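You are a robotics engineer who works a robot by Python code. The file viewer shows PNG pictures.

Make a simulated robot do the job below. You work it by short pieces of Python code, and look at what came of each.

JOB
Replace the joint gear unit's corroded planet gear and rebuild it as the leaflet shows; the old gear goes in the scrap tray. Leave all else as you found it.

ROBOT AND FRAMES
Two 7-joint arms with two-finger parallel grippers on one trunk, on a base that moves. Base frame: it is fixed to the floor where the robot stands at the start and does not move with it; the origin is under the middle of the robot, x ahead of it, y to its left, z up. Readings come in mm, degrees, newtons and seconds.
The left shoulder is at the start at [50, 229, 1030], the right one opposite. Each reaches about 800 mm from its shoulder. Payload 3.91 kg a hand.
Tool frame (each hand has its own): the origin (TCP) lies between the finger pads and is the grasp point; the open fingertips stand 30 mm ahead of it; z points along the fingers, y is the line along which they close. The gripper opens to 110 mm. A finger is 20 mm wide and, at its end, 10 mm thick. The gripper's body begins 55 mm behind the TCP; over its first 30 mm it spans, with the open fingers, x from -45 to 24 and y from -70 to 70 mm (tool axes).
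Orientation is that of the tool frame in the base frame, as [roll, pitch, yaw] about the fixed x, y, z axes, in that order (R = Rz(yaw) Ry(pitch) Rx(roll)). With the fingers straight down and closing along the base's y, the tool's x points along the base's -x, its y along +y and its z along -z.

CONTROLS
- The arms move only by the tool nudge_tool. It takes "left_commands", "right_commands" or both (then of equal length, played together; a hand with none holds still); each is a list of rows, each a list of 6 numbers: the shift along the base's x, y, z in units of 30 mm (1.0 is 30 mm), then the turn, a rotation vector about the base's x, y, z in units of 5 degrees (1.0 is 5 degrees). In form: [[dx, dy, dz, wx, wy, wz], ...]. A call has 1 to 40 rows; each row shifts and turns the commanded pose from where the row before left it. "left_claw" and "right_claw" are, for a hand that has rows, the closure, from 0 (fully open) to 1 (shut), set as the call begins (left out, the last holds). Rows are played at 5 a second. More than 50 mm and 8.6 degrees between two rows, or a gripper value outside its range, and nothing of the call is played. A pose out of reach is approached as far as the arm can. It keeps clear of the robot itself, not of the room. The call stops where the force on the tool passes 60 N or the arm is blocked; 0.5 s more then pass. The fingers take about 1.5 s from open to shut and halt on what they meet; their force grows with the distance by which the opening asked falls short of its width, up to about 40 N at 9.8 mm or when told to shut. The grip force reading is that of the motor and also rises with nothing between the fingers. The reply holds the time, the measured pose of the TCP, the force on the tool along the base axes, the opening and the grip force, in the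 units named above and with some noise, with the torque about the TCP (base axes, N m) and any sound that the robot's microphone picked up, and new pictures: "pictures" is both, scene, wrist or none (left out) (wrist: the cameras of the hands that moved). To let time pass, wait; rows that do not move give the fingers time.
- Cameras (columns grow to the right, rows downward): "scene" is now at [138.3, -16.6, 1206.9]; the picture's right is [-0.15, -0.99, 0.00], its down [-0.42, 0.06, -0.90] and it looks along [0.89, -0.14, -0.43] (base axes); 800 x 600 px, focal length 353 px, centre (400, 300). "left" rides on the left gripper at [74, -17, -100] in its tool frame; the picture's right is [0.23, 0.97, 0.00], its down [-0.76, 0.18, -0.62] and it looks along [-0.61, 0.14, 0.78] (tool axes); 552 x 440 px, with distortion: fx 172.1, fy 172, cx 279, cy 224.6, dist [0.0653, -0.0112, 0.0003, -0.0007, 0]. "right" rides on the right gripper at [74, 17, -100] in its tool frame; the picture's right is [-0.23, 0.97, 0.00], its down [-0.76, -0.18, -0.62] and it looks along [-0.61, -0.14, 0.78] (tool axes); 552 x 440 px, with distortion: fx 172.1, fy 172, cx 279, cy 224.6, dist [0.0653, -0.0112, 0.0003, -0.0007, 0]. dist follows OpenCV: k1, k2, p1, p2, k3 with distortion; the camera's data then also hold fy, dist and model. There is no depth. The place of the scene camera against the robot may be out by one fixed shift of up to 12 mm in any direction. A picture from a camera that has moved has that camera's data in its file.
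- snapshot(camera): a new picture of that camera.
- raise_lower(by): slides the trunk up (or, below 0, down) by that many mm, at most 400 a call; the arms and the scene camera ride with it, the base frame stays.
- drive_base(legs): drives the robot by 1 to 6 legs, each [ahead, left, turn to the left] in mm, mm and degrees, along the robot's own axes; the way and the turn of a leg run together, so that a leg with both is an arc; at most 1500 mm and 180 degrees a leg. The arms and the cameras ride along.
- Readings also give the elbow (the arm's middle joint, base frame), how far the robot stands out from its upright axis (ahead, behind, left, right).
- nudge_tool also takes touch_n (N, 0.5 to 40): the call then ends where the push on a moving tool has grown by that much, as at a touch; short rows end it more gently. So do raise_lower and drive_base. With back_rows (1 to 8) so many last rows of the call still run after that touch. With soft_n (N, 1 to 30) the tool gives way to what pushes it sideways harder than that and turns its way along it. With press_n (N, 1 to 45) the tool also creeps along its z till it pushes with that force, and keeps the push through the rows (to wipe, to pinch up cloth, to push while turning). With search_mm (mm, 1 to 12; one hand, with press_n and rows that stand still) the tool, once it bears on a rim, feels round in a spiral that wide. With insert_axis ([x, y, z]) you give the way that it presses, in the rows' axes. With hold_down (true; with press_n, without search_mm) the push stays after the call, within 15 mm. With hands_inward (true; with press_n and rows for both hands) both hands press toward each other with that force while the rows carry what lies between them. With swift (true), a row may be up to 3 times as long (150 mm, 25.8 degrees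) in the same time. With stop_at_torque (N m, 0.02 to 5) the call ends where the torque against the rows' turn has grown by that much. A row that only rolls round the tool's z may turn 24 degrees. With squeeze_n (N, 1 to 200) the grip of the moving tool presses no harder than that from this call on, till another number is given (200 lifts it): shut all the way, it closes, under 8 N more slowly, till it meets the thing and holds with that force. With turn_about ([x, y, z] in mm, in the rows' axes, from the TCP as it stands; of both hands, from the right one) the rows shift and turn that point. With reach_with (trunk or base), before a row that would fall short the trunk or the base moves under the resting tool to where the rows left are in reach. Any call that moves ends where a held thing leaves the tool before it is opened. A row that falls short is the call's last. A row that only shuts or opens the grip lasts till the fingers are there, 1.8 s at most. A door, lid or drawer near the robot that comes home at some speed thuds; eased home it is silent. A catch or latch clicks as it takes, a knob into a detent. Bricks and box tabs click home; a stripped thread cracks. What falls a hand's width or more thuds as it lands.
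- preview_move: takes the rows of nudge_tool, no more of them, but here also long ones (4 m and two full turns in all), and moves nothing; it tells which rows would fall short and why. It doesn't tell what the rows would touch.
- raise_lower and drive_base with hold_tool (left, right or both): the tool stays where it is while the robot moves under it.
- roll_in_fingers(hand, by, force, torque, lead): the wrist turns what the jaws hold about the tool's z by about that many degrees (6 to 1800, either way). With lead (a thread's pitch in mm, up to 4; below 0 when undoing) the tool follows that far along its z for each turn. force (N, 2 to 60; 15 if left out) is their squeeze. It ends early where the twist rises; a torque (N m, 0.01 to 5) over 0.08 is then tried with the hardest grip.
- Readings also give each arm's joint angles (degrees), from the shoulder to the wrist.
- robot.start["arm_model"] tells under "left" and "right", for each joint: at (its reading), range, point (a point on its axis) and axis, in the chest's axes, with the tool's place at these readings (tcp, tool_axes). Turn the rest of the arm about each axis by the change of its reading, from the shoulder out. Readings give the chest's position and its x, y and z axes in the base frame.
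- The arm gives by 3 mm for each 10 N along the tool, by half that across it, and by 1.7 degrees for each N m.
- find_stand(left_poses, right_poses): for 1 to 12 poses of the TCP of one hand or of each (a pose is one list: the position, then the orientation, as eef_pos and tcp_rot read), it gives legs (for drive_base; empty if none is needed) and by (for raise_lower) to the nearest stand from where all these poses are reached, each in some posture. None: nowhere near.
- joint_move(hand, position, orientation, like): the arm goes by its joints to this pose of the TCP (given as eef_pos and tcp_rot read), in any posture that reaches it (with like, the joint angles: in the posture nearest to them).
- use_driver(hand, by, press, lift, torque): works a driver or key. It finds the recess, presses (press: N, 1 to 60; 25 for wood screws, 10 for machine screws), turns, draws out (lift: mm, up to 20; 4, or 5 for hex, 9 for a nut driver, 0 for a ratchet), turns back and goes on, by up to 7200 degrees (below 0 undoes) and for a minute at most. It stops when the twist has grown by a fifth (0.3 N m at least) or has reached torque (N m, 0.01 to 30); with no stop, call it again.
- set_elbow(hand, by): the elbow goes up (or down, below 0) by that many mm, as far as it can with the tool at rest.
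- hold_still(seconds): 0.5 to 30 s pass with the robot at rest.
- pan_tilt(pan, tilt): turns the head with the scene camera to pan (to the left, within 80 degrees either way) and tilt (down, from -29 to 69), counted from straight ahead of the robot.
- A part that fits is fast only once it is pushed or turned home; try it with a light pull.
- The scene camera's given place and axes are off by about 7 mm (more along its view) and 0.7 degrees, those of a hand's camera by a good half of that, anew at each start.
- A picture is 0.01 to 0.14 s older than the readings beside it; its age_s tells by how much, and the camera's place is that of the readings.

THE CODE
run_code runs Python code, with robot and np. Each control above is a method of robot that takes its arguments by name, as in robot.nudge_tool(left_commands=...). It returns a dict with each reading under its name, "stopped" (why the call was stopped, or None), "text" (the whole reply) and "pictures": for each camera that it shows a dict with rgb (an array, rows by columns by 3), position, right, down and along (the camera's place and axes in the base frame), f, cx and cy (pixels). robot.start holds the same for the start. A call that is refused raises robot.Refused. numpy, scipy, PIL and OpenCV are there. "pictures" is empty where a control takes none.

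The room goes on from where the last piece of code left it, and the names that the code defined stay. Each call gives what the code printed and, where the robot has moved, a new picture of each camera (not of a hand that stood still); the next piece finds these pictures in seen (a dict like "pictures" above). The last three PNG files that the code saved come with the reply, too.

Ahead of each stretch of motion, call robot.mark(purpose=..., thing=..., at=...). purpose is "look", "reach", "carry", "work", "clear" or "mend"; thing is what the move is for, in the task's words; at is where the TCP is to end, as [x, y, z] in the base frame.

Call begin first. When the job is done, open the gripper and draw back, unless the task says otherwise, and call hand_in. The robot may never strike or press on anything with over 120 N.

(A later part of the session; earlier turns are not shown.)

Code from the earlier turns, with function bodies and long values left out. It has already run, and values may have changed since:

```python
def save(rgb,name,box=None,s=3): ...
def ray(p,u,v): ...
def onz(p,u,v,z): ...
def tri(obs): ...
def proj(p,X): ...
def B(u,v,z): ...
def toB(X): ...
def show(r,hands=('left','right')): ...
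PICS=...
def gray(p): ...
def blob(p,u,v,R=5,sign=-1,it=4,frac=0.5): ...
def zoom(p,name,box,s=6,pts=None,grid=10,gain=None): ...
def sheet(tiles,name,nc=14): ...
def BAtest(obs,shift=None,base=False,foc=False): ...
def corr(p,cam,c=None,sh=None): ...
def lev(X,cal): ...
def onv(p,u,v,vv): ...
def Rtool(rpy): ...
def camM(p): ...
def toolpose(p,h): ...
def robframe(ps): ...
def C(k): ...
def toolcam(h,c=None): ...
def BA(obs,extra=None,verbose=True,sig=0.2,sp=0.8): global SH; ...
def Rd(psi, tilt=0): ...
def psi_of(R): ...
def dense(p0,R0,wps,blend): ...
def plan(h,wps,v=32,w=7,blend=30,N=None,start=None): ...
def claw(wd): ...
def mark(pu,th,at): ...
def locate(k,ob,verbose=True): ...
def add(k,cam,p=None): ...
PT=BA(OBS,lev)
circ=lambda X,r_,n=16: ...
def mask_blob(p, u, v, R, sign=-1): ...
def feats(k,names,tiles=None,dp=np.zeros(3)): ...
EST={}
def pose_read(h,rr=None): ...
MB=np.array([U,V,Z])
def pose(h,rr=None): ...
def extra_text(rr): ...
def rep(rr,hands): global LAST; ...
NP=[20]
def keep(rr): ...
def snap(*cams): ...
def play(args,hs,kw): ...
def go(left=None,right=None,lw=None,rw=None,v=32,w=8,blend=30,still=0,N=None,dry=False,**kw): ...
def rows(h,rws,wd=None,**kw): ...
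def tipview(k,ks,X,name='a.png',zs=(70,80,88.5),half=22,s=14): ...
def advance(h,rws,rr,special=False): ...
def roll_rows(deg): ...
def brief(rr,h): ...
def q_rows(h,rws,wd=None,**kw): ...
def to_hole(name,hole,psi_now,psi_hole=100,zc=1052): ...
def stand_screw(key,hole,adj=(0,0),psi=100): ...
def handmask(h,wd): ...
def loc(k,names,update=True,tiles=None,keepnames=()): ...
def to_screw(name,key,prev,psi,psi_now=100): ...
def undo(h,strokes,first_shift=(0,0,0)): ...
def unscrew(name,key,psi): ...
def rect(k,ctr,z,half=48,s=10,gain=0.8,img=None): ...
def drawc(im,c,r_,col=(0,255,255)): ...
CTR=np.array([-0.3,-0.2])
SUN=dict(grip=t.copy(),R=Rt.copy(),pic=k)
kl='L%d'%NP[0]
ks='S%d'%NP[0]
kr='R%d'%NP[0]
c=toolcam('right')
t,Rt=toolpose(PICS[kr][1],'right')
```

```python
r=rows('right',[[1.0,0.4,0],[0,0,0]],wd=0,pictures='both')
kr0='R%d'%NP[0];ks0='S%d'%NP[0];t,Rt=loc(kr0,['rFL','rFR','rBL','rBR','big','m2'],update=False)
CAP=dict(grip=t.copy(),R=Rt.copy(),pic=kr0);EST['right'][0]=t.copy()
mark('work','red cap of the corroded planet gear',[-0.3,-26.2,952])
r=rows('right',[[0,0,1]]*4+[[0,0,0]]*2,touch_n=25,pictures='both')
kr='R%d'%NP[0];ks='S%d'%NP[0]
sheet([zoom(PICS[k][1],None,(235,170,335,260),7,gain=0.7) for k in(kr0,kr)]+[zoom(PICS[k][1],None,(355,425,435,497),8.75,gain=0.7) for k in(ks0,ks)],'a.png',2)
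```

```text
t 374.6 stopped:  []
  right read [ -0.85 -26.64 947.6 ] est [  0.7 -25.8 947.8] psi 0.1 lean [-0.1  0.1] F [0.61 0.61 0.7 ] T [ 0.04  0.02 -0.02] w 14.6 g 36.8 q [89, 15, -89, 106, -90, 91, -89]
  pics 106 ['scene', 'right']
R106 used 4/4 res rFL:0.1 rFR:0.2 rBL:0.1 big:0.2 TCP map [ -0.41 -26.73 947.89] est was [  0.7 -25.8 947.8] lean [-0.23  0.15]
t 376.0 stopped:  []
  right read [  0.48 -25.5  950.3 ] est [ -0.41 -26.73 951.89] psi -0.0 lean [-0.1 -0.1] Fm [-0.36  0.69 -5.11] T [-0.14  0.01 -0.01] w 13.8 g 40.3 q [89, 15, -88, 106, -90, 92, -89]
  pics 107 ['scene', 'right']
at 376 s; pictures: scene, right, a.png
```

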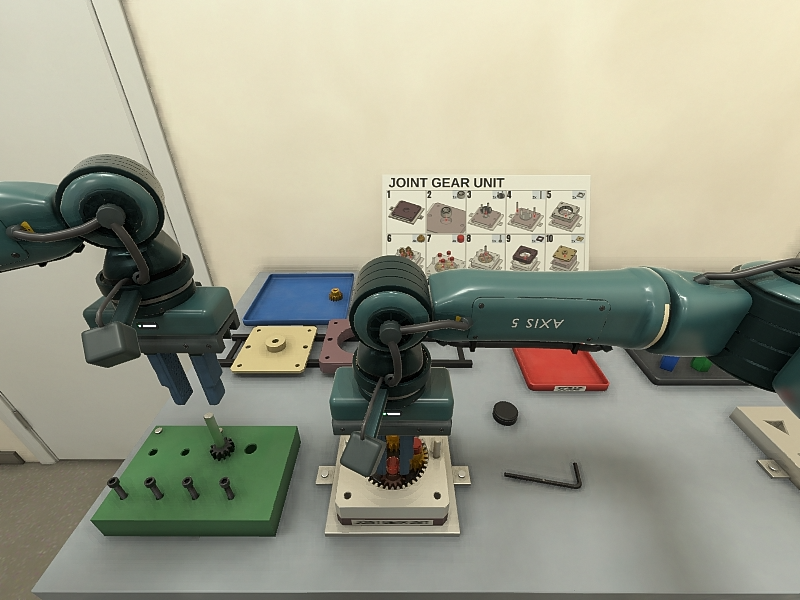

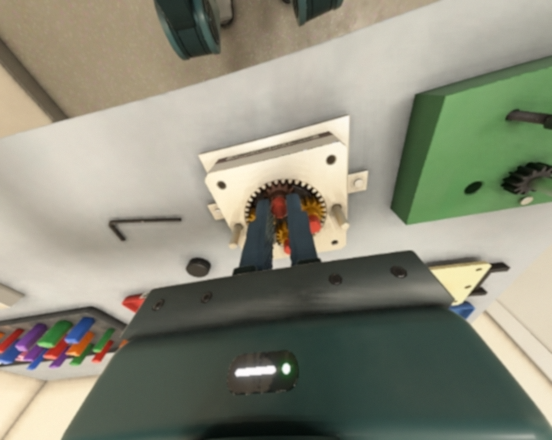

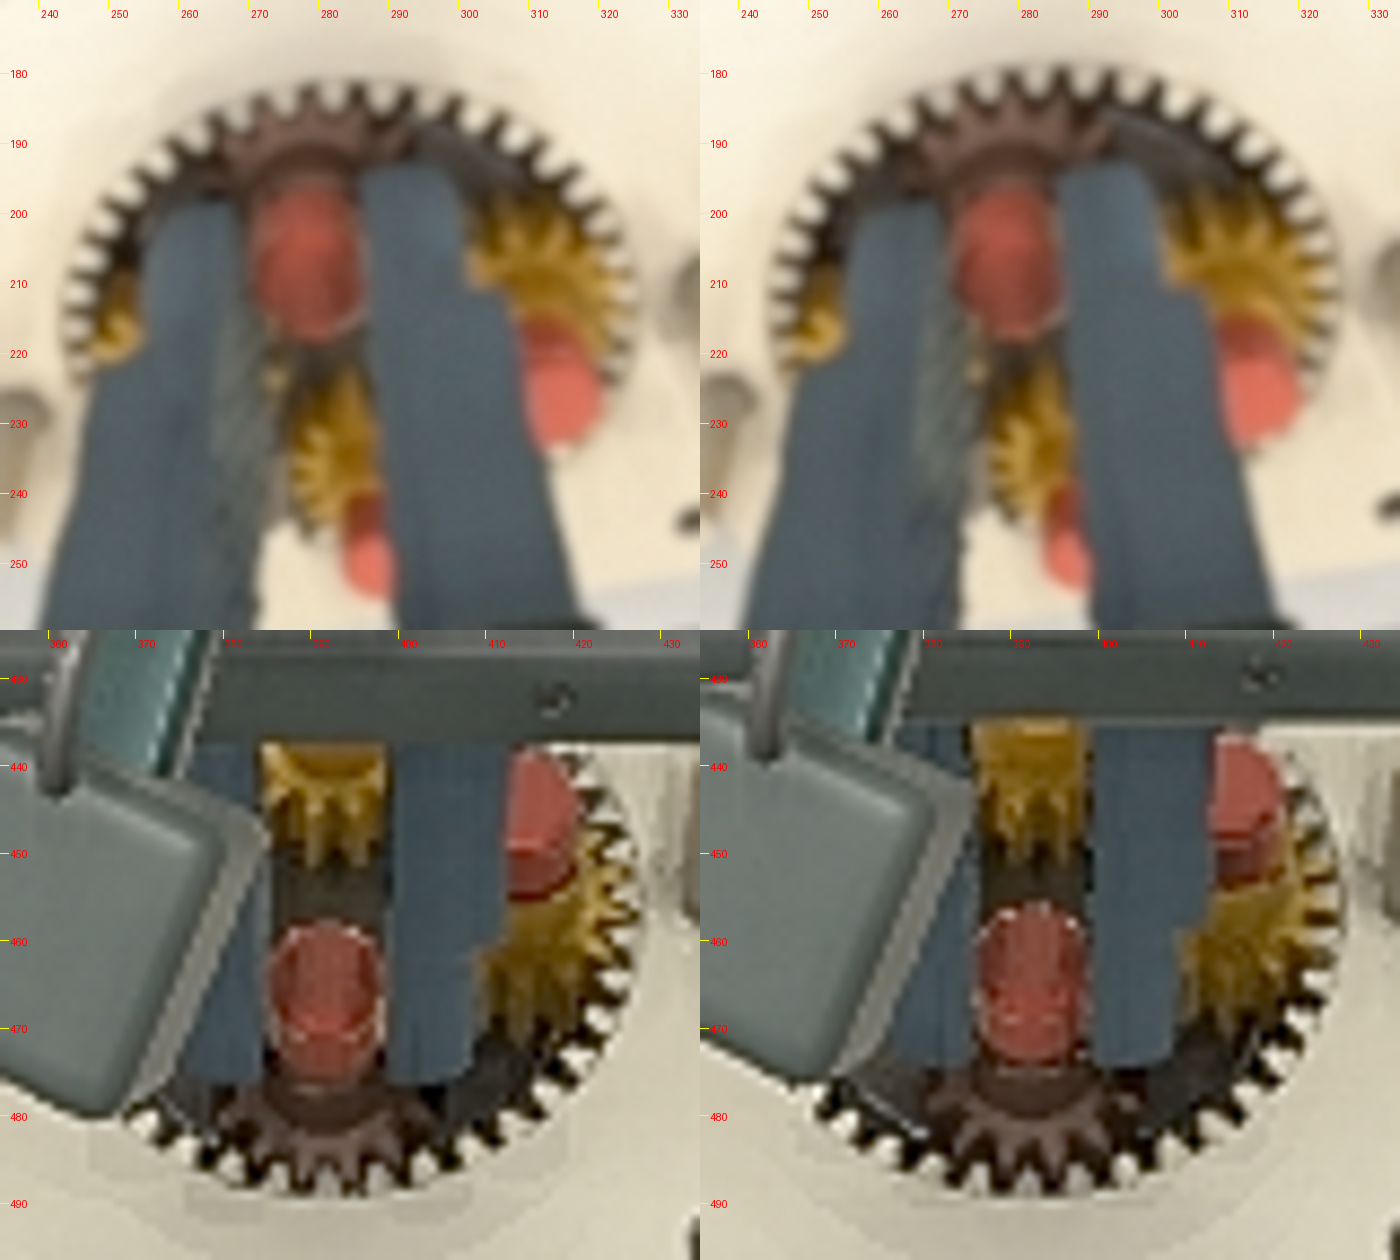

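```python
mark('work','planet carrier',[-0.3,-26.2,947.9])
r=rows('right',[[0,0,-1]]*4+[[0,0,0]]*2,pictures='wrist')
loc('R%d'%NP[0],['rFL','rFR','rBL','rBR','big','m2'],update=False)
Rh=Rd(35,52);print(MB@Rh)
edge=np.array([-9,0,32.])
tcp_h=np.array([-0.3,26.8,924.4])-MB@Rh@edge;print(tcp_h)
zt_=MB@Rh[:,2]
wp=[([-190,90,1020],Rd(18,22)),(tcp_h-45*zt_+[0,0,12],Rh),(tcp_h+[0,0,7],Rh)]
go(left=wp,dry=True)
go(left=wp+[(tcp_h+[0,0,-4],Rh)],dry=True)
```

```text
t 377.3 stopped:  []
  right read [ -0.72 -26.21 947.6 ] est [ -0.41 -26.73 947.89] psi -0.0 lean [-0.1  0.1] Fm [ 0.27 -1.11  0.65] T [ 0.02 -0.04 -0.01] w 13.8 g 40.4 q [89, 15, -89, 106, -90, 91, -89]
  pics 108 ['right']
R108 used 4/4 res rFL:0.1 rFR:0.3 rBL:0.1 big:0.1 TCP map [  0.12 -26.39 948.42] est was [ -0.41 -26.73 947.89] lean [-0.19  0.12]
[[ 0.35 -0.82  0.45]
 [-0.5  -0.57 -0.65]
 [ 0.79  0.   -0.62]]
[-11.59  42.92 951.19]
13 rows every row is in reach
13 rows every row is in reach
at 377 s; pictures: scene
```

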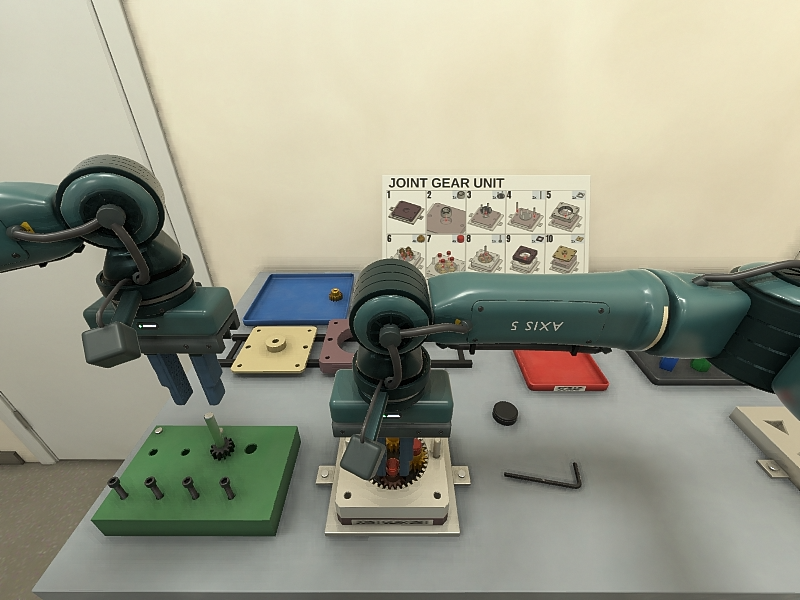

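```python
mark('reach','planet carrier (hold it down by the back cap)',list(tcp_h))
r=go(left=wp,lw=0,v=24,blend=25,still=2,pictures='both')
kl='L%d'%NP[0];t,Rt=loc(kl,['rFL','rFR','rBL','rBR','big'],update=False)
kr,=snap('right')
tipP=B(*t)+Rt@edge;print('edge in map',toB(tipP))
capB=B(-0.3,25.8,924.4)
zoom(PICS[kl][1],'a.png',(220,150,340,250),8,gain=0.7,pts=proj(C(kl),np.r_[circ(capB,7.5),[tipP]]))
zoom(PICS[kr][1],'b.png',(235,190,335,270),9,gain=0.7)
```

```text
t 380.6 stopped:  []
  left read [-13.26  45.09 958.7 ] est [-11.84  43.24 958.27] psi 34.7 lean [ 25.64 -37.24] Fm [-0.01  0.32 -0.39] T [ 0.   -0.01 -0.01] w 0.0 g 30.9 q [82, 20, -88, 67, -45, 94, -98]
  pics 109 ['scene', 'left']
L109 used 3/3 res rFL:0.2 rFR:0.1 rBR:0.2 TCP map [-12.95  47.6  956.66] est was [-11.84  43.24 958.27] lean [ 25.65 -37.19]
edge in map [ -1.8   31.36 929.89]
at 381 s; pictures: scene, left, a.png, b.png
```

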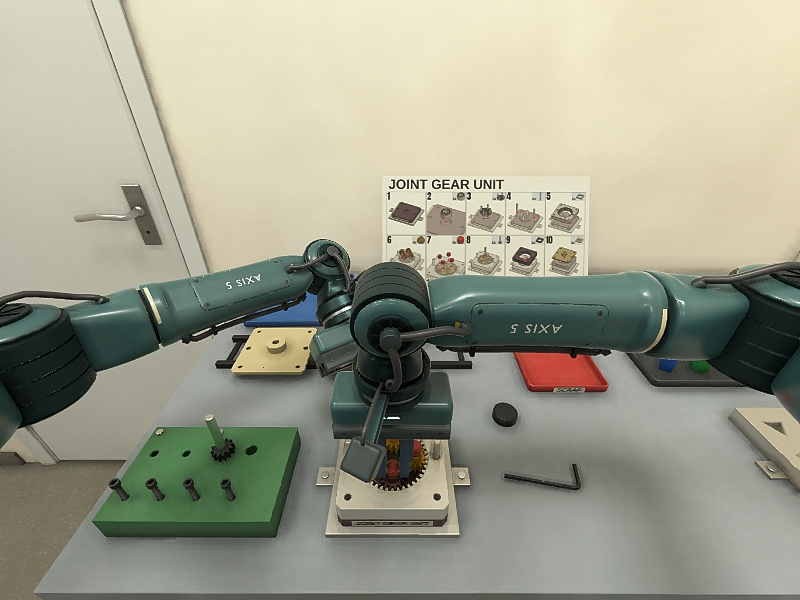

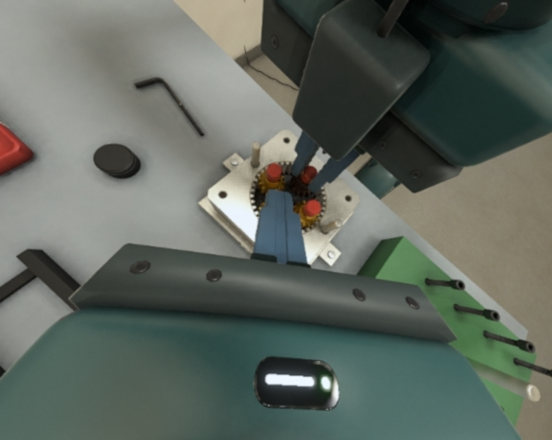

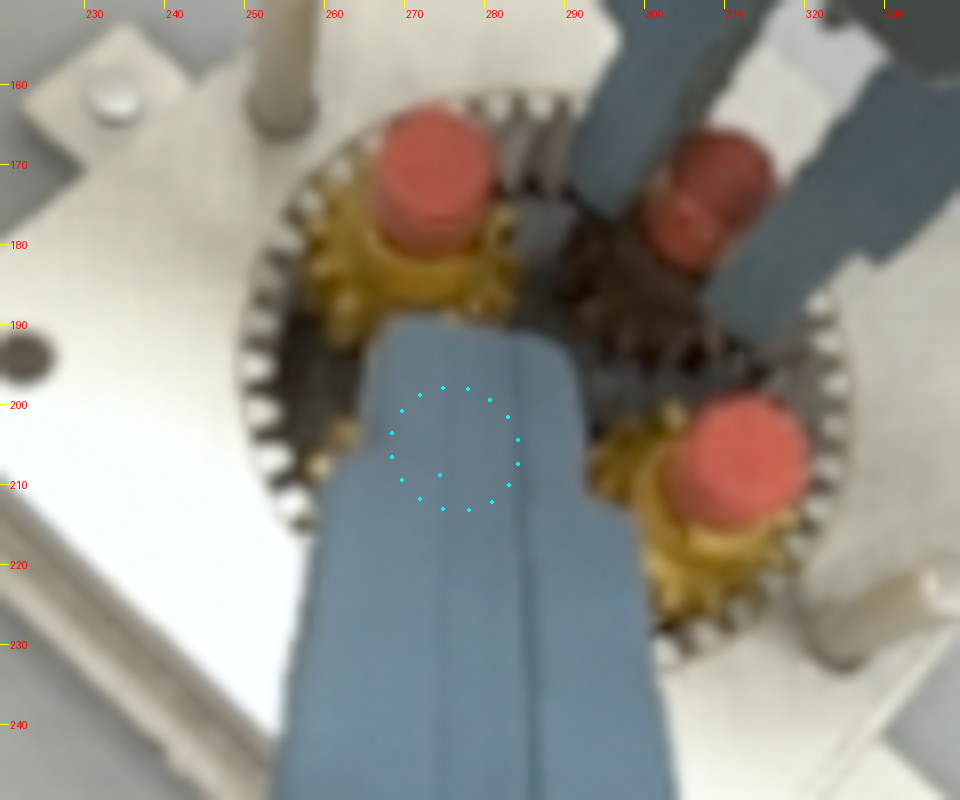

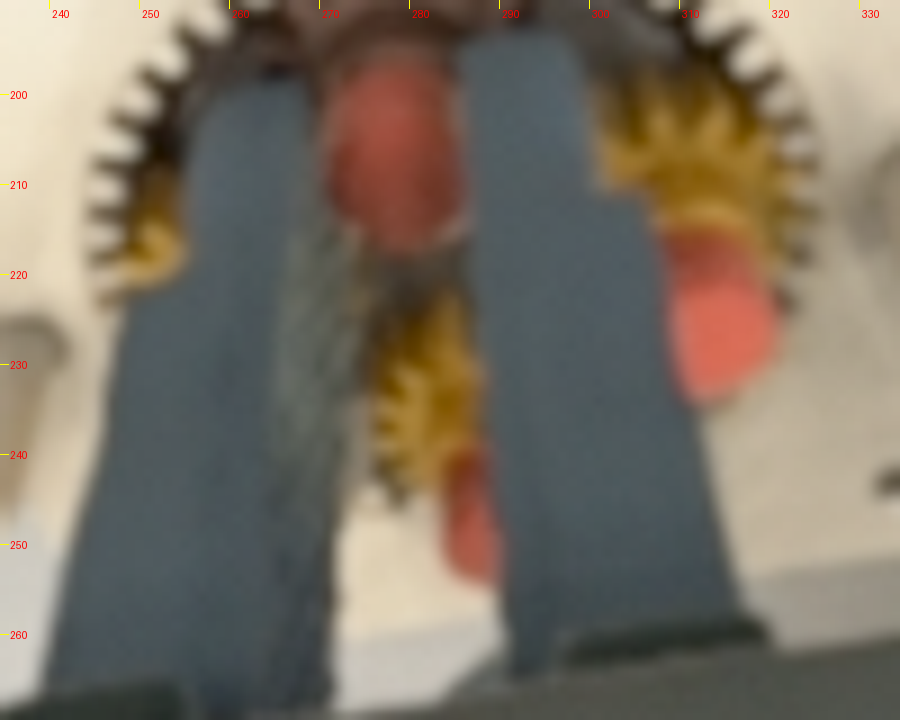

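```python
mark('work','planet carrier (hold it down by the back cap)',list(tcp_h+[0,0,-2]))
r=rows('left',[[0.7,-2,-0.5],[0.7,-2,-1]]+[[0,0,-1]]*9,touch_n=2.5,pictures='wrist')
kl='L%d'%NP[0];t,Rt=loc(kl,['rFL','rFR','rBL','rBR','big'],update=False);print('edge in map',toB(B(*t)+Rt@edge))
if r['stopped']:
    r=rows('left',[[0.25,-0.35,-1.3],[0.25,-0.35,-1.3]]+[[0,0,0]]*3,pictures='wrist')
    rep(r,['right'])
    kl='L%d'%NP[0];t,Rt=loc(kl,['rFL','rFR','rBL','rBR','big'],update=False);print('edge in map',toB(B(*t)+Rt@edge))
zoom(PICS[kl][1],'a.png',(220,150,340,250),8,gain=0.7,pts=proj(C(kl),np.r_[circ(capB,7.5),[B(*t)+Rt@edge]]))
```

```text
t 382.8 stopped: stopped in row 9 (left hand): the force on the tool changed by as much as was asked; the commanded pose now li []
  left read [-11.58  40.   953.1 ] est [-11.58  40.   953.1 ] psi 34.7 lean [ 25.66 -37.22] F [-0.95  0.24  0.6 ] T [-0.02 -0.   -0.01] w 0.0 g 30.8 q [82, 20, -88, 69, -45, 93, -97]
  pics 111 ['left']
L111 used 3/3 res rFL:0.1 rFR:0.1 rBR:0.1 TCP map [-10.97  42.71 952.44] est was [-11.58  40.   953.1 ] lean [ 25.63 -37.22]
edge in map [  0.18  26.46 925.67]
t 383.9 stopped:  []
  left read [-10.92  40.32 953.9 ] est [-11.08  39.3  950.5 ] psi 34.9 lean [ 25.89 -37.21] Fm [-0.06  0.19  3.71] T [-0.05 -0.01  0.02] w 0.0 g 31.2 q [82, 21, -88, 69, -45, 92, -97]
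  pics 112 ['left']
t 383.9 stopped:  []
  right read [ -0.67 -25.9  947.6 ] est [ -0.41 -26.73 947.89] psi -0.0 lean [-0.1  0.2] Fm [ 0.21 -0.12  0.84] T [ 0.05 -0.   -0.01] w 13.8 g 40.3 q [89, 15, -89, 106, -91, 91, -89]
L112 used 3/3 res rFL:0.1 rFR:0.1 rBR:0.0 TCP map [-10.96  41.84 952.37] est was [-11.08  39.3  950.5 ] lean [ 25.71 -37.21]
edge in map [  0.26  25.6  925.62]
at 384 s; pictures: scene, left, a.png
```

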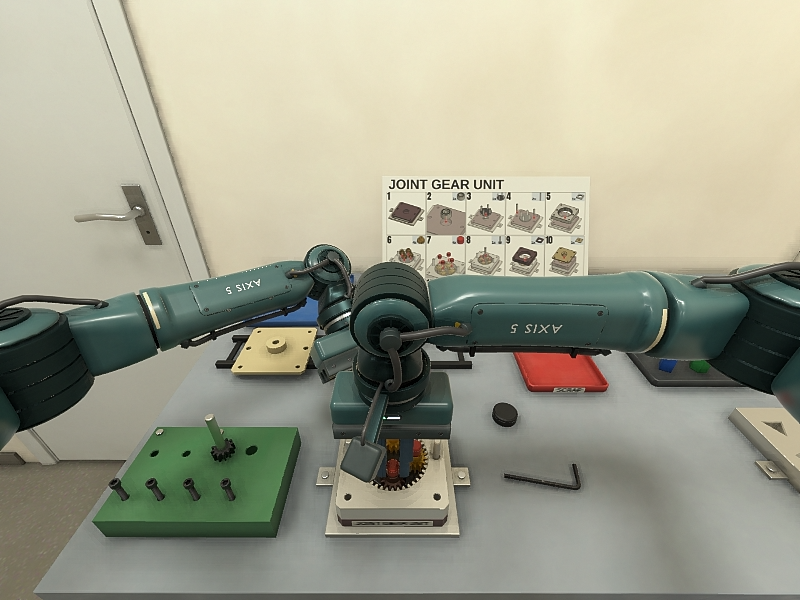

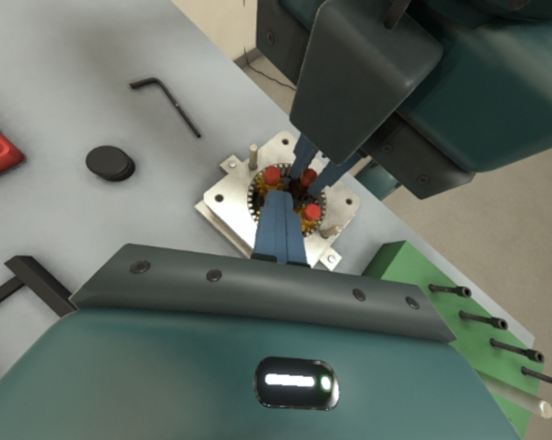

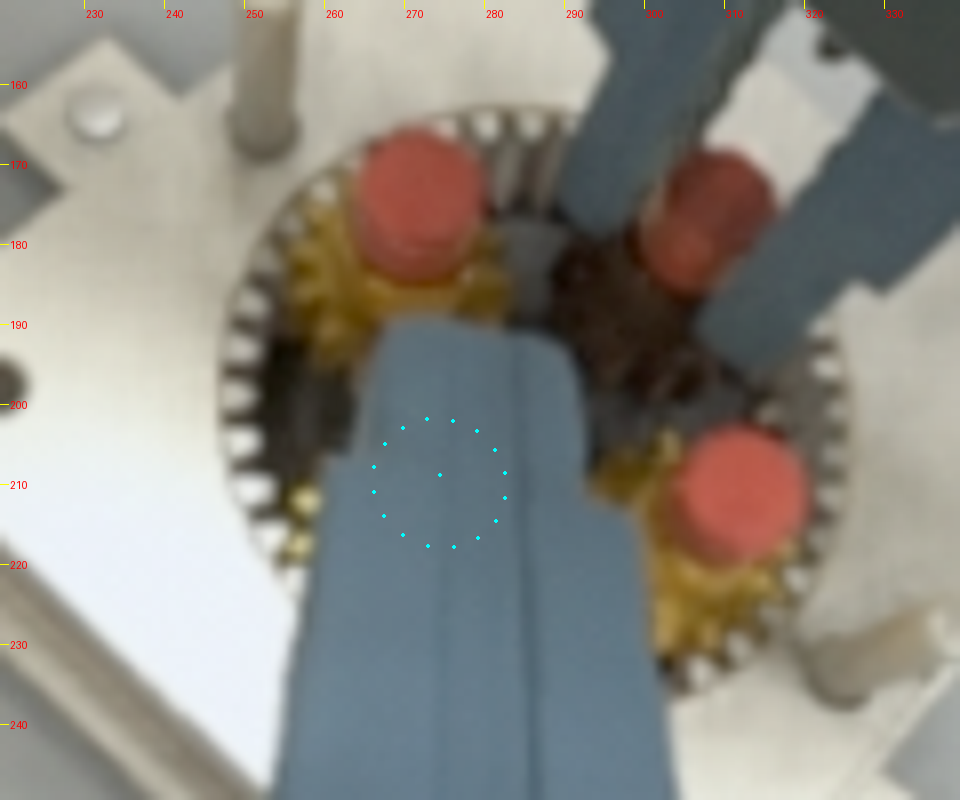

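```python
r=rows('left',[[0,0,-1.5]]*3+[[0,0,0]]*3);rep(r,['right'])
mark('work','red cap of the corroded planet gear',[-0.3,-26.2,962])
if 7<r['left_mean force'][2]<22:
    r=rows('right',[[0,0,1]]*12+[[0,0,0]]*2,touch_n=22,pictures='both');rep(r,['left'])
    kl,=snap('left')
    zoom(PICS[kl][1],'a.png',(230,140,350,240),8,gain=0.7)
```

```text
t 385.2 stopped:  []
  left read [-10.51  40.29 953.4 ] est [-11.08  39.3  953.4 ] psi 34.7 lean [ 26.02 -37.35] Fm [ 0.12  0.1  14.38] T [-0.23 -0.14 -0.03] w 0.0 g 30.9 q [81, 20, -88, 69, -45, 93, -98]
t 385.2 stopped:  []
  right read [ -0.68 -25.8  947.7 ] est [ -0.41 -26.73 947.89] psi -0.0 lean [-0.1  0.3] Fm [0.11 2.15 1.27] T [ 0.1   0.01 -0.02] w 13.8 g 39.9 q [89, 15, -89, 106, -91, 91, -89]
t 388.2 stopped:  [('heard', 'pop')]
  right read [  1.06 -26.52 960.1 ] est [ -0.41 -26.73 959.89] psi -0.0 lean [-0.1  0.2] Fm [-0.3  -0.21  0.26] T [-0.01 -0.01 -0.03] w 13.8 g 40.2 q [90, 15, -88, 106, -90, 92, -89]
  pics 114 ['scene', 'right']
t 388.2 stopped:  [('heard', 'pop')]
  left read [-11.04  39.79 952.7 ] est [-11.08  39.3  953.4 ] psi 34.8 lean [ 26.01 -37.2 ] Fm [ 0.11  0.76 12.96] T [-0.15 -0.14  0.01] w 0.0 g 31.1 q [81, 20, -88, 69, -45, 92, -98]
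at 388 s; pictures: scene, right, a.png
```

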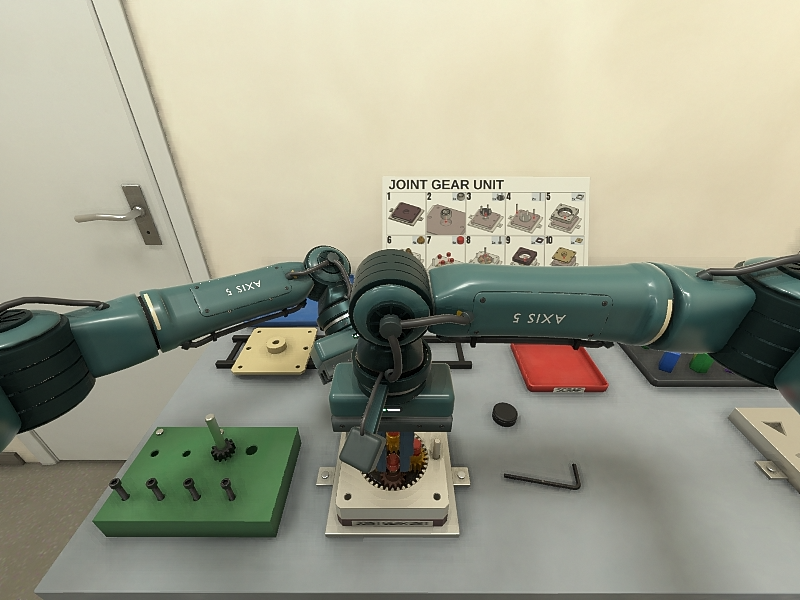

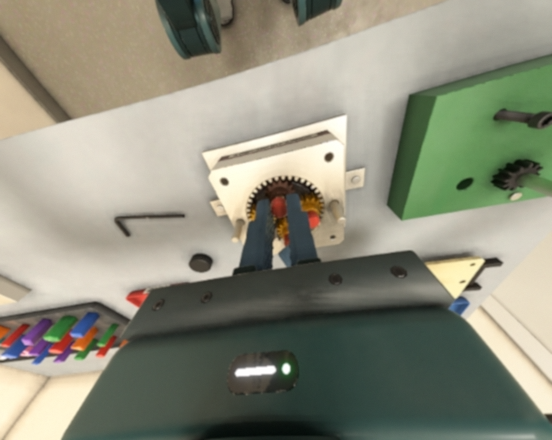

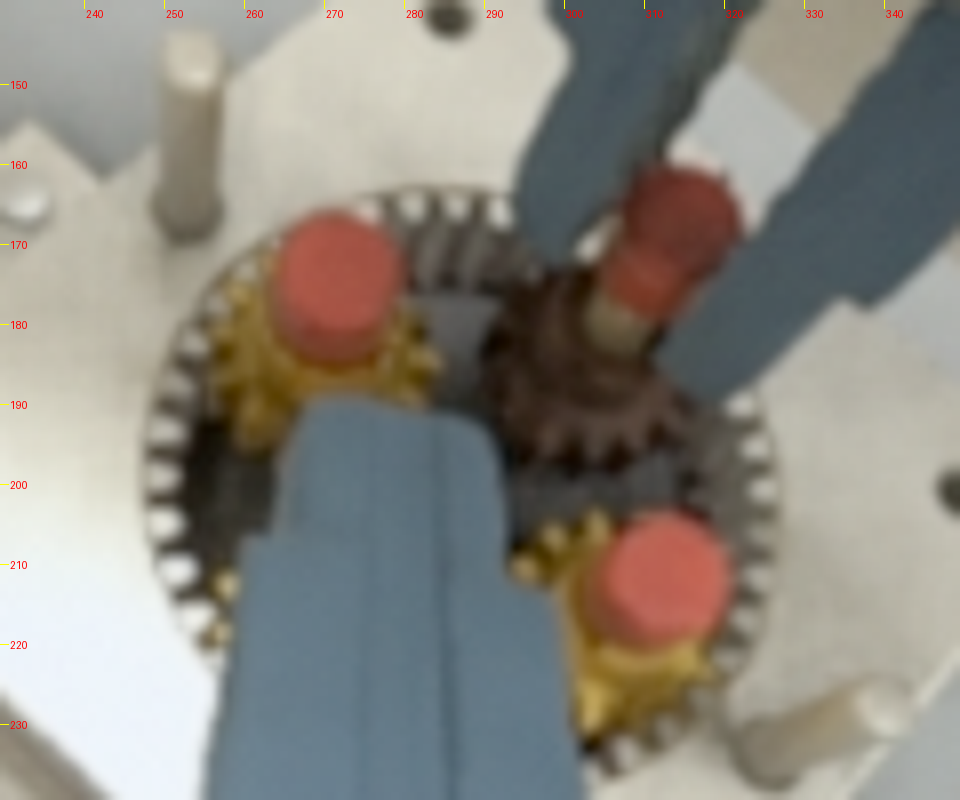

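```python
EST['left'][0]=np.array([-11,41.5,946.5]) # commanded pose lies about 7 mm under the contact
mark('carry','red cap of the corroded planet gear',[215,0,1010])
p=EST['left'][0]
r=go(left=[(p+[0,0,16],None),(p+[-12,18,34],None)],right=[([-0.4,-26.6,995],None),([215,0,1010],Rd(0))],v=24,blend=15)
EST['left']=list(pose_read('left'))
mark('reach','corroded planet gear',[-0.3,-26.2,937])
r=go(left=[([-0.3,-20,990],Rd(3,4)),([-0.3,-26.2,966],Rd(0))],lw=26,v=20,blend=15,still=2,pictures='both')
kl='L%d'%NP[0];ks='S%d'%NP[0];t,Rt=loc(kl,['rFL','rFR','rBL','rBR','big','m1','m2'],update=False)
im=rect(kl,CTR,902.5,50,10)
for a_ in range(4): drawc(im,CTR+26*np.array([np.cos(a_*np.pi/2),np.sin(a_*np.pi/2)]),16)
im.save('a.png')
sheet([zoom(PICS[k][1],None,b,3.2,grid=20,gain=0.7) for k,b in(('L14',(0,10,250,260)),('L78',(302,20,552,270)))],'b.png')
```

```text
t 391.3 stopped:  []
  left read [-21.88  56.41 979.7 ] est [-22.83  59.04 980.38] psi 34.5 lean [ 25.51 -37.33] F [-0.15  0.28  0.6 ] T [-0.01 -0.    0.01] w 0.0 g 30.7 q [84, 20, -87, 65, -44, 98, -97]
  right read [ 215.18    1.61 1011.1 ] est [ 215.03    0.24 1010.17] psi 0.2 lean [-0.1  0.2] F [0.69 0.12 0.2 ] T [-0.02 -0.01  0.03] w 13.8 g 39.9 q [94, 53, -82, 117, -82, 99, -116]
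t 394.0 stopped:  []
  left read [ -0.08 -24.58 966.1 ] est [ -0.27 -25.96 966.02] psi 0.5 lean [0.4 0. ] Fm [ 0.04 -0.42 -0.09] T [ 0.02 -0.01  0.  ] w 25.9 g 0.0 q [100, 19, -96, 109, -82, 84, -90]
  pics 117 ['scene', 'left']
L117 used 5/5 res rFL:0.3 rFR:0.4 big:0.1 m1:0.3 m2:0.2 TCP map [  0.75 -24.09 966.97] est was [ -0.27 -25.96 966.02] lean [ 0.45 -0.13]
at 394 s; pictures: scene, right, left, a.png, b.png
```

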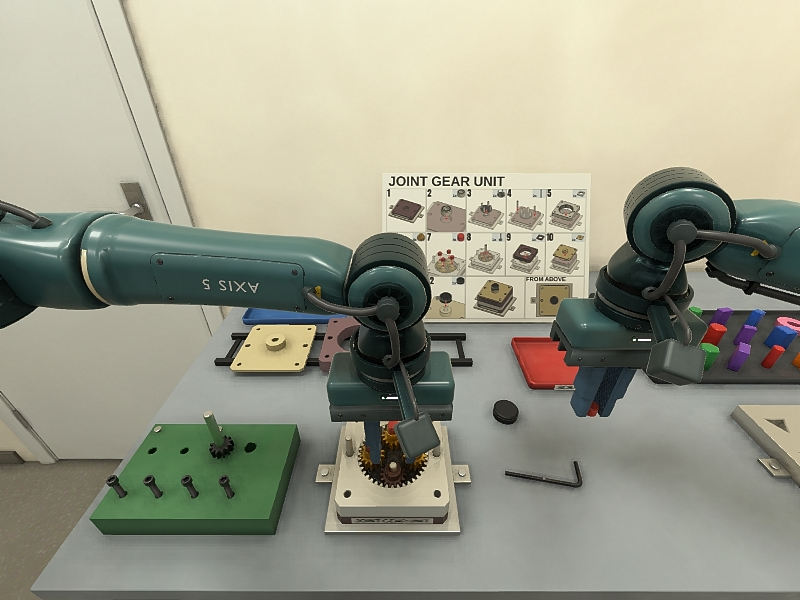

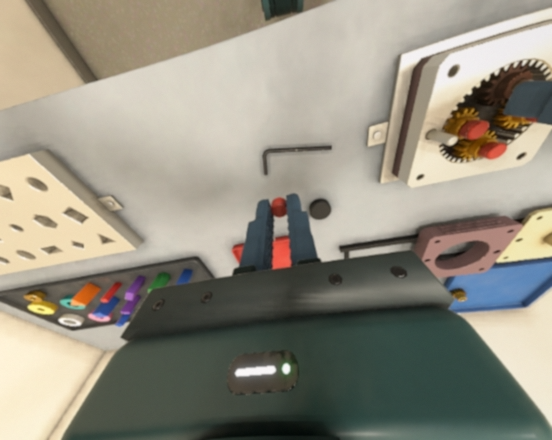

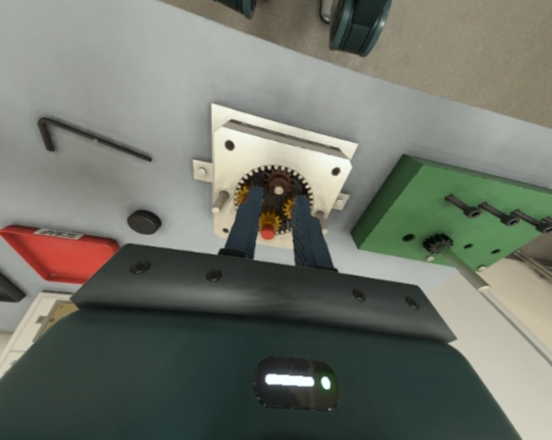

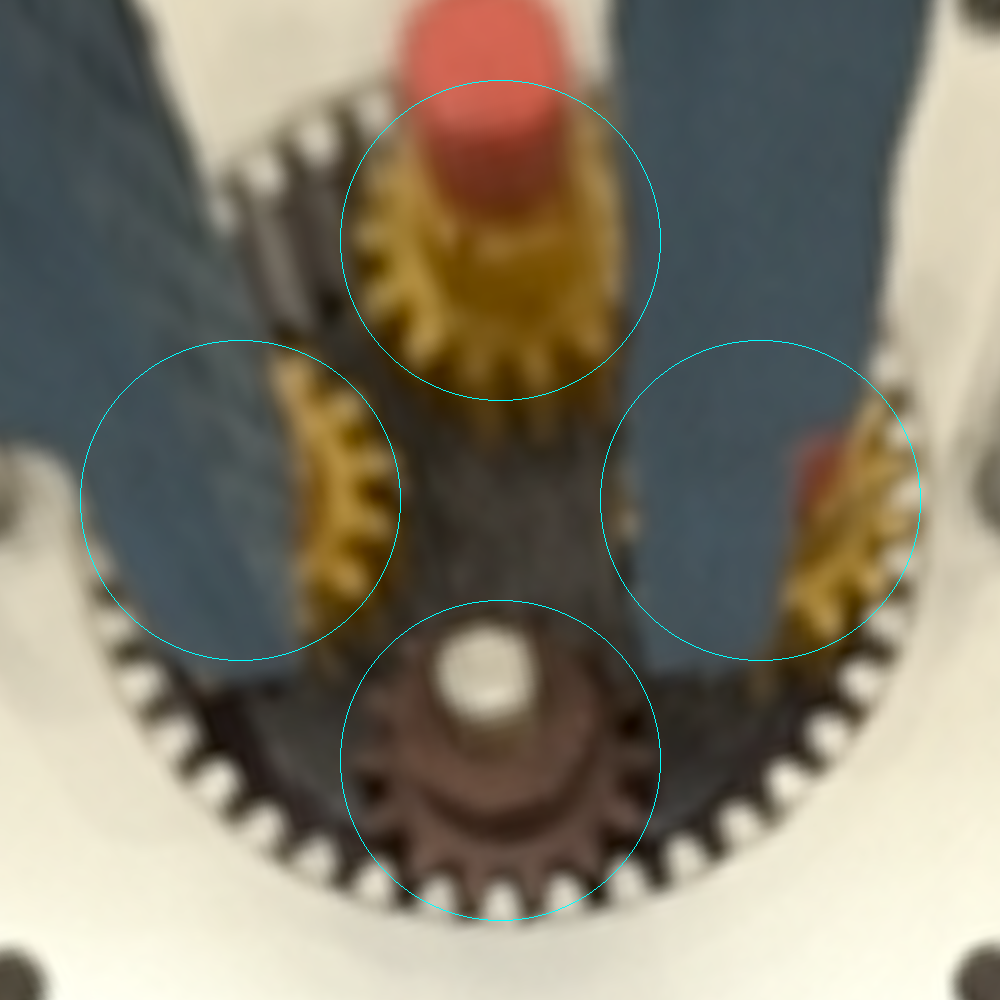

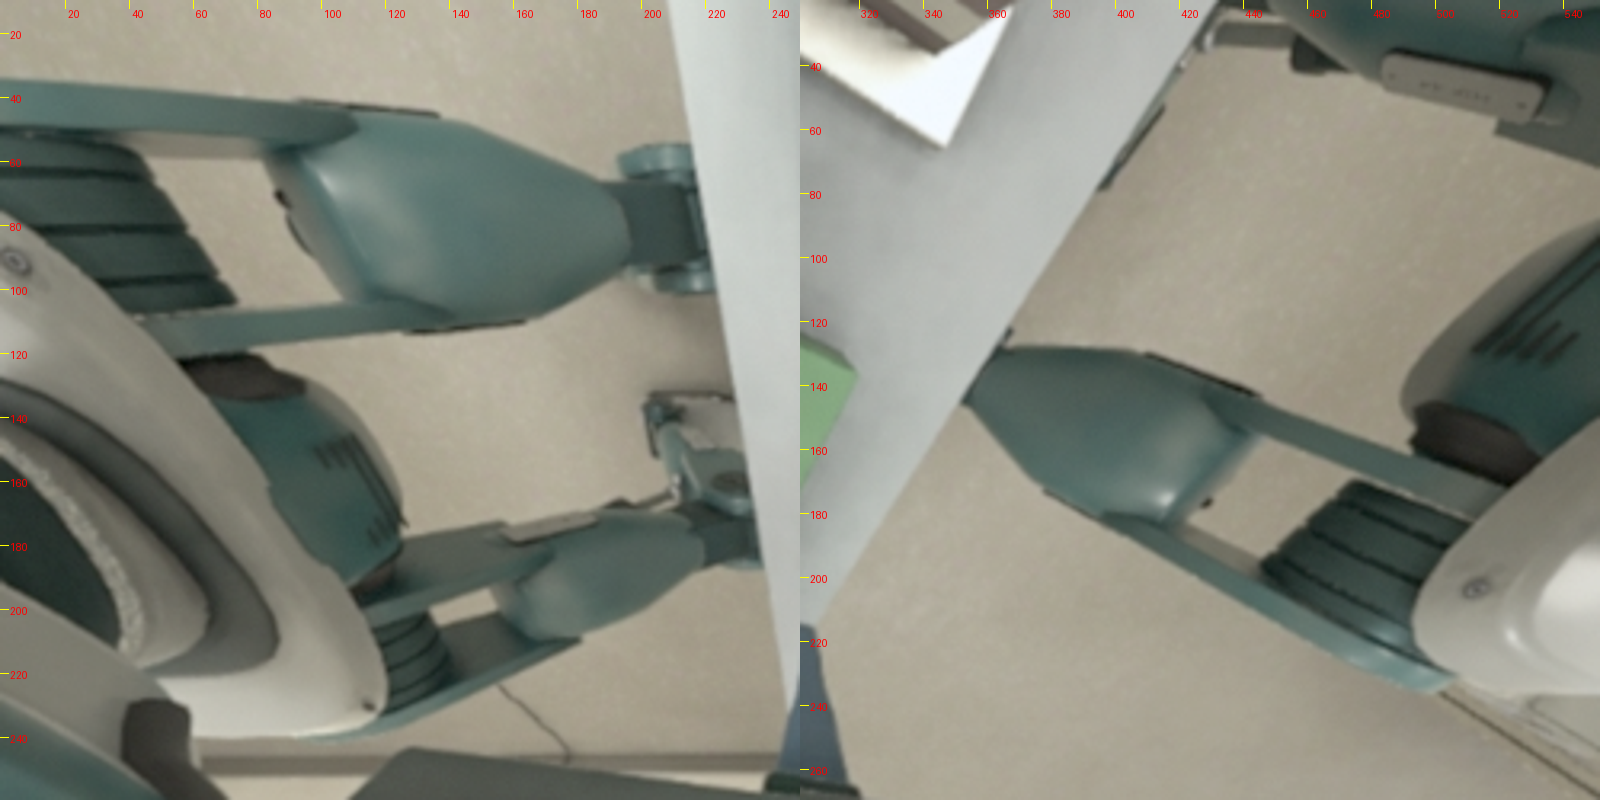

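```python
print('left hip screw',[toB(x) if i==0 else x for i,x in enumerate(tri([(C('L14'),4,91),(C('L78'),513,203)]))])
print('robot axis',toB([*r['robot x, y, heading'][:2],0]),r['robot x, y, heading'],toB(r['chest position']),r['stands out'])
EST['left'][0]=np.array([0.3,-24.8,966.6])
r=go(left=[([-0.3,-26.2,958],Rd(0)),([-0.3,-26.2,937.4],Rd(0))],v=7,blend=2,touch_n=4,pictures='wrist')
kl='L%d'%NP[0];t,Rt=loc(kl,['rFL','rFR','rBL','rBR','big','m1','m2'],update=False)
if not r['stopped']:
    d=np.array([-0.3,-26.2])-t[:2]
    r=rows('left',[[d[0],d[1],0],[0,0,0],[0,0,0]],wd=0,pictures='both')
    kl='L%d'%NP[0];t,Rt=loc(kl,['rFL','rFR','rBL','rBR','big','m1','m2'])
    OLD=dict(grip=t.copy(),R=Rt.copy(),pic=kl)
    zoom(PICS[kl][1],'a.png',(240,165,320,235),11,gain=0.6)
```

```text
left hip screw [array([-109.01, -414.18,  834.6 ]), [0.8, 0.8]]
robot axis [   9.6  -396.73    0.  ] [740.0, -495.9, 80.2] [   8.86 -394.12 1130.8 ] [443.0, 295.0, 365.0, 526.0]
t 395.8 stopped:  []
  left read [ -1.42 -25.62 938.  ] est [ -0.3 -26.2 937.4] psi 0.4 lean [ 0.3 -0.1] F [ 0.77 -0.38 -0.5 ] T [-0.01 -0.01 -0.02] w 25.9 g 0.1 q [97, 19, -98, 110, -85, 82, -89]
  pics 118 ['left']
L118 used 5/5 res rFL:0.8 rFR:0.2 big:0.0 m1:0.2 m2:0.1 TCP map [ -0.76 -26.41 937.91] est was [ -0.3 -26.2 937.4] lean [ 0.44 -0.08]
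t 396.8 stopped:  []
  left read [ -1.23 -25.59 938.2 ] est [  0.16 -25.99 937.4 ] psi -0.1 lean [ 0.5 -0.1] Fm [0.38 0.63 0.57] T [ 0.06 -0.04 -0.02] w 16.7 g 40.2 q [97, 19, -98, 110, -85, 82, -90]
  pics 119 ['scene', 'left']
L119 used 6/6 res rFL:0.4 rFR:0.2 rBR:0.2 big:0.2 m1:0.3 m2:0.3 TCP map [ -0.43 -26.19 937.57] est was [  0.16 -25.99 937.4 ] lean [ 0.37 -0.05]
at 397 s; pictures: scene, left, a.png
```

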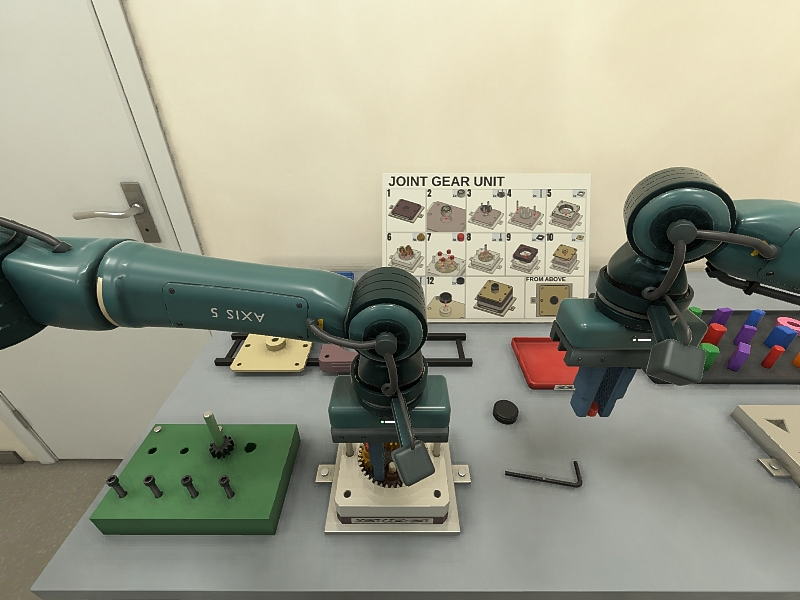

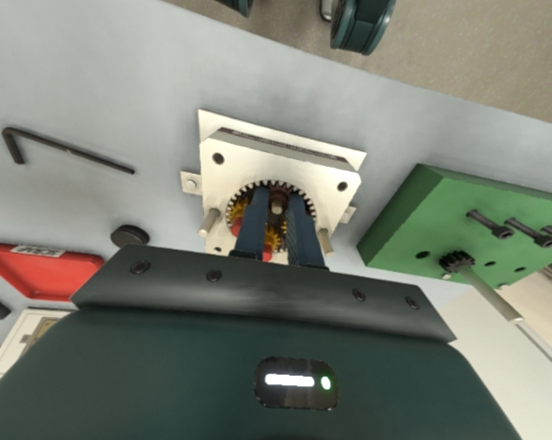

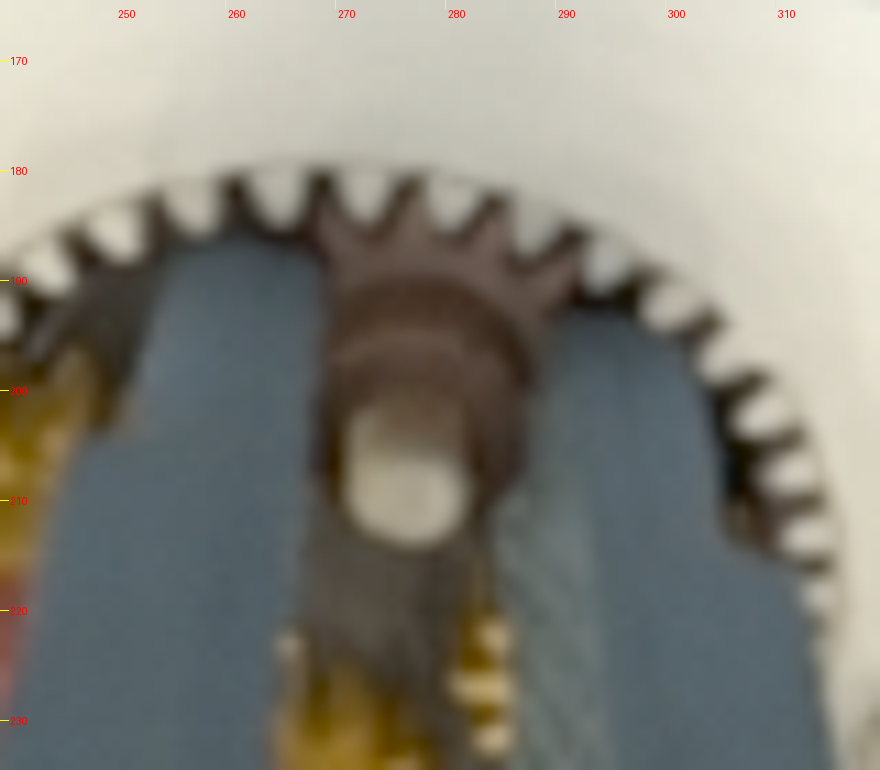

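```python
mark('carry','corroded planet gear',[-0.4,-26.2,985])
r=rows('left',[[0,0,1],[0,0,2]]+[[0,0,3]]*5+[[0,0,5]]*5,touch_n=3.5,pictures='both')
OLD['airpic']='L%d'%NP[0];ks='S%d'%NP[0]
sheet([zoom(PICS[k][1],None,b,12,gain=0.7,grid=5) for k,b in(('S4',(315,235,347,267)),('S0',(140,322,172,354)),('S1',(198,137,230,169)),('L3',(262,240,294,272)))],'a.png')
zoom(PICS[OLD['airpic']][1],'b.png',(240,155,320,235),10,gain=0.6)
c=C('S95')
print('tray',[toB(onz(c,*uv,870)) for uv in [(512,339),(580,339),(609,383),(530,383)]])
print('blue',[toB(onz(C('S21'),*uv,872)) for uv in [(243,316),(346,316),(354,273),(270,273)]])
```

```text
t 399.6 stopped:  []
  left read [ -0.45 -25.97 979.1 ] est [ -0.44 -26.16 980.35] psi -0.1 lean [ 0.5 -0.1] F [-0.17  0.38 -0.7 ] T [ 0.01 -0.02  0.  ] w 16.7 g 40.1 q [101, 19, -94, 109, -80, 86, -90]
  pics 120 ['scene', 'left']
tray [array([219.83, 262.6 , 870.  ]), array([348.45, 263.12, 870.  ]), array([347.07, 150.19, 870.  ]), array([218.96, 149.75, 870.  ])]
blue [array([-311.15,  327.31,  872.  ]), array([-101.73,  328.26,  872.  ]), array([-105.96,  513.2 ,  872.  ]), array([-313.74,  512.04,  872.  ])]
at 400 s; pictures: scene, left, a.png, b.png
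```

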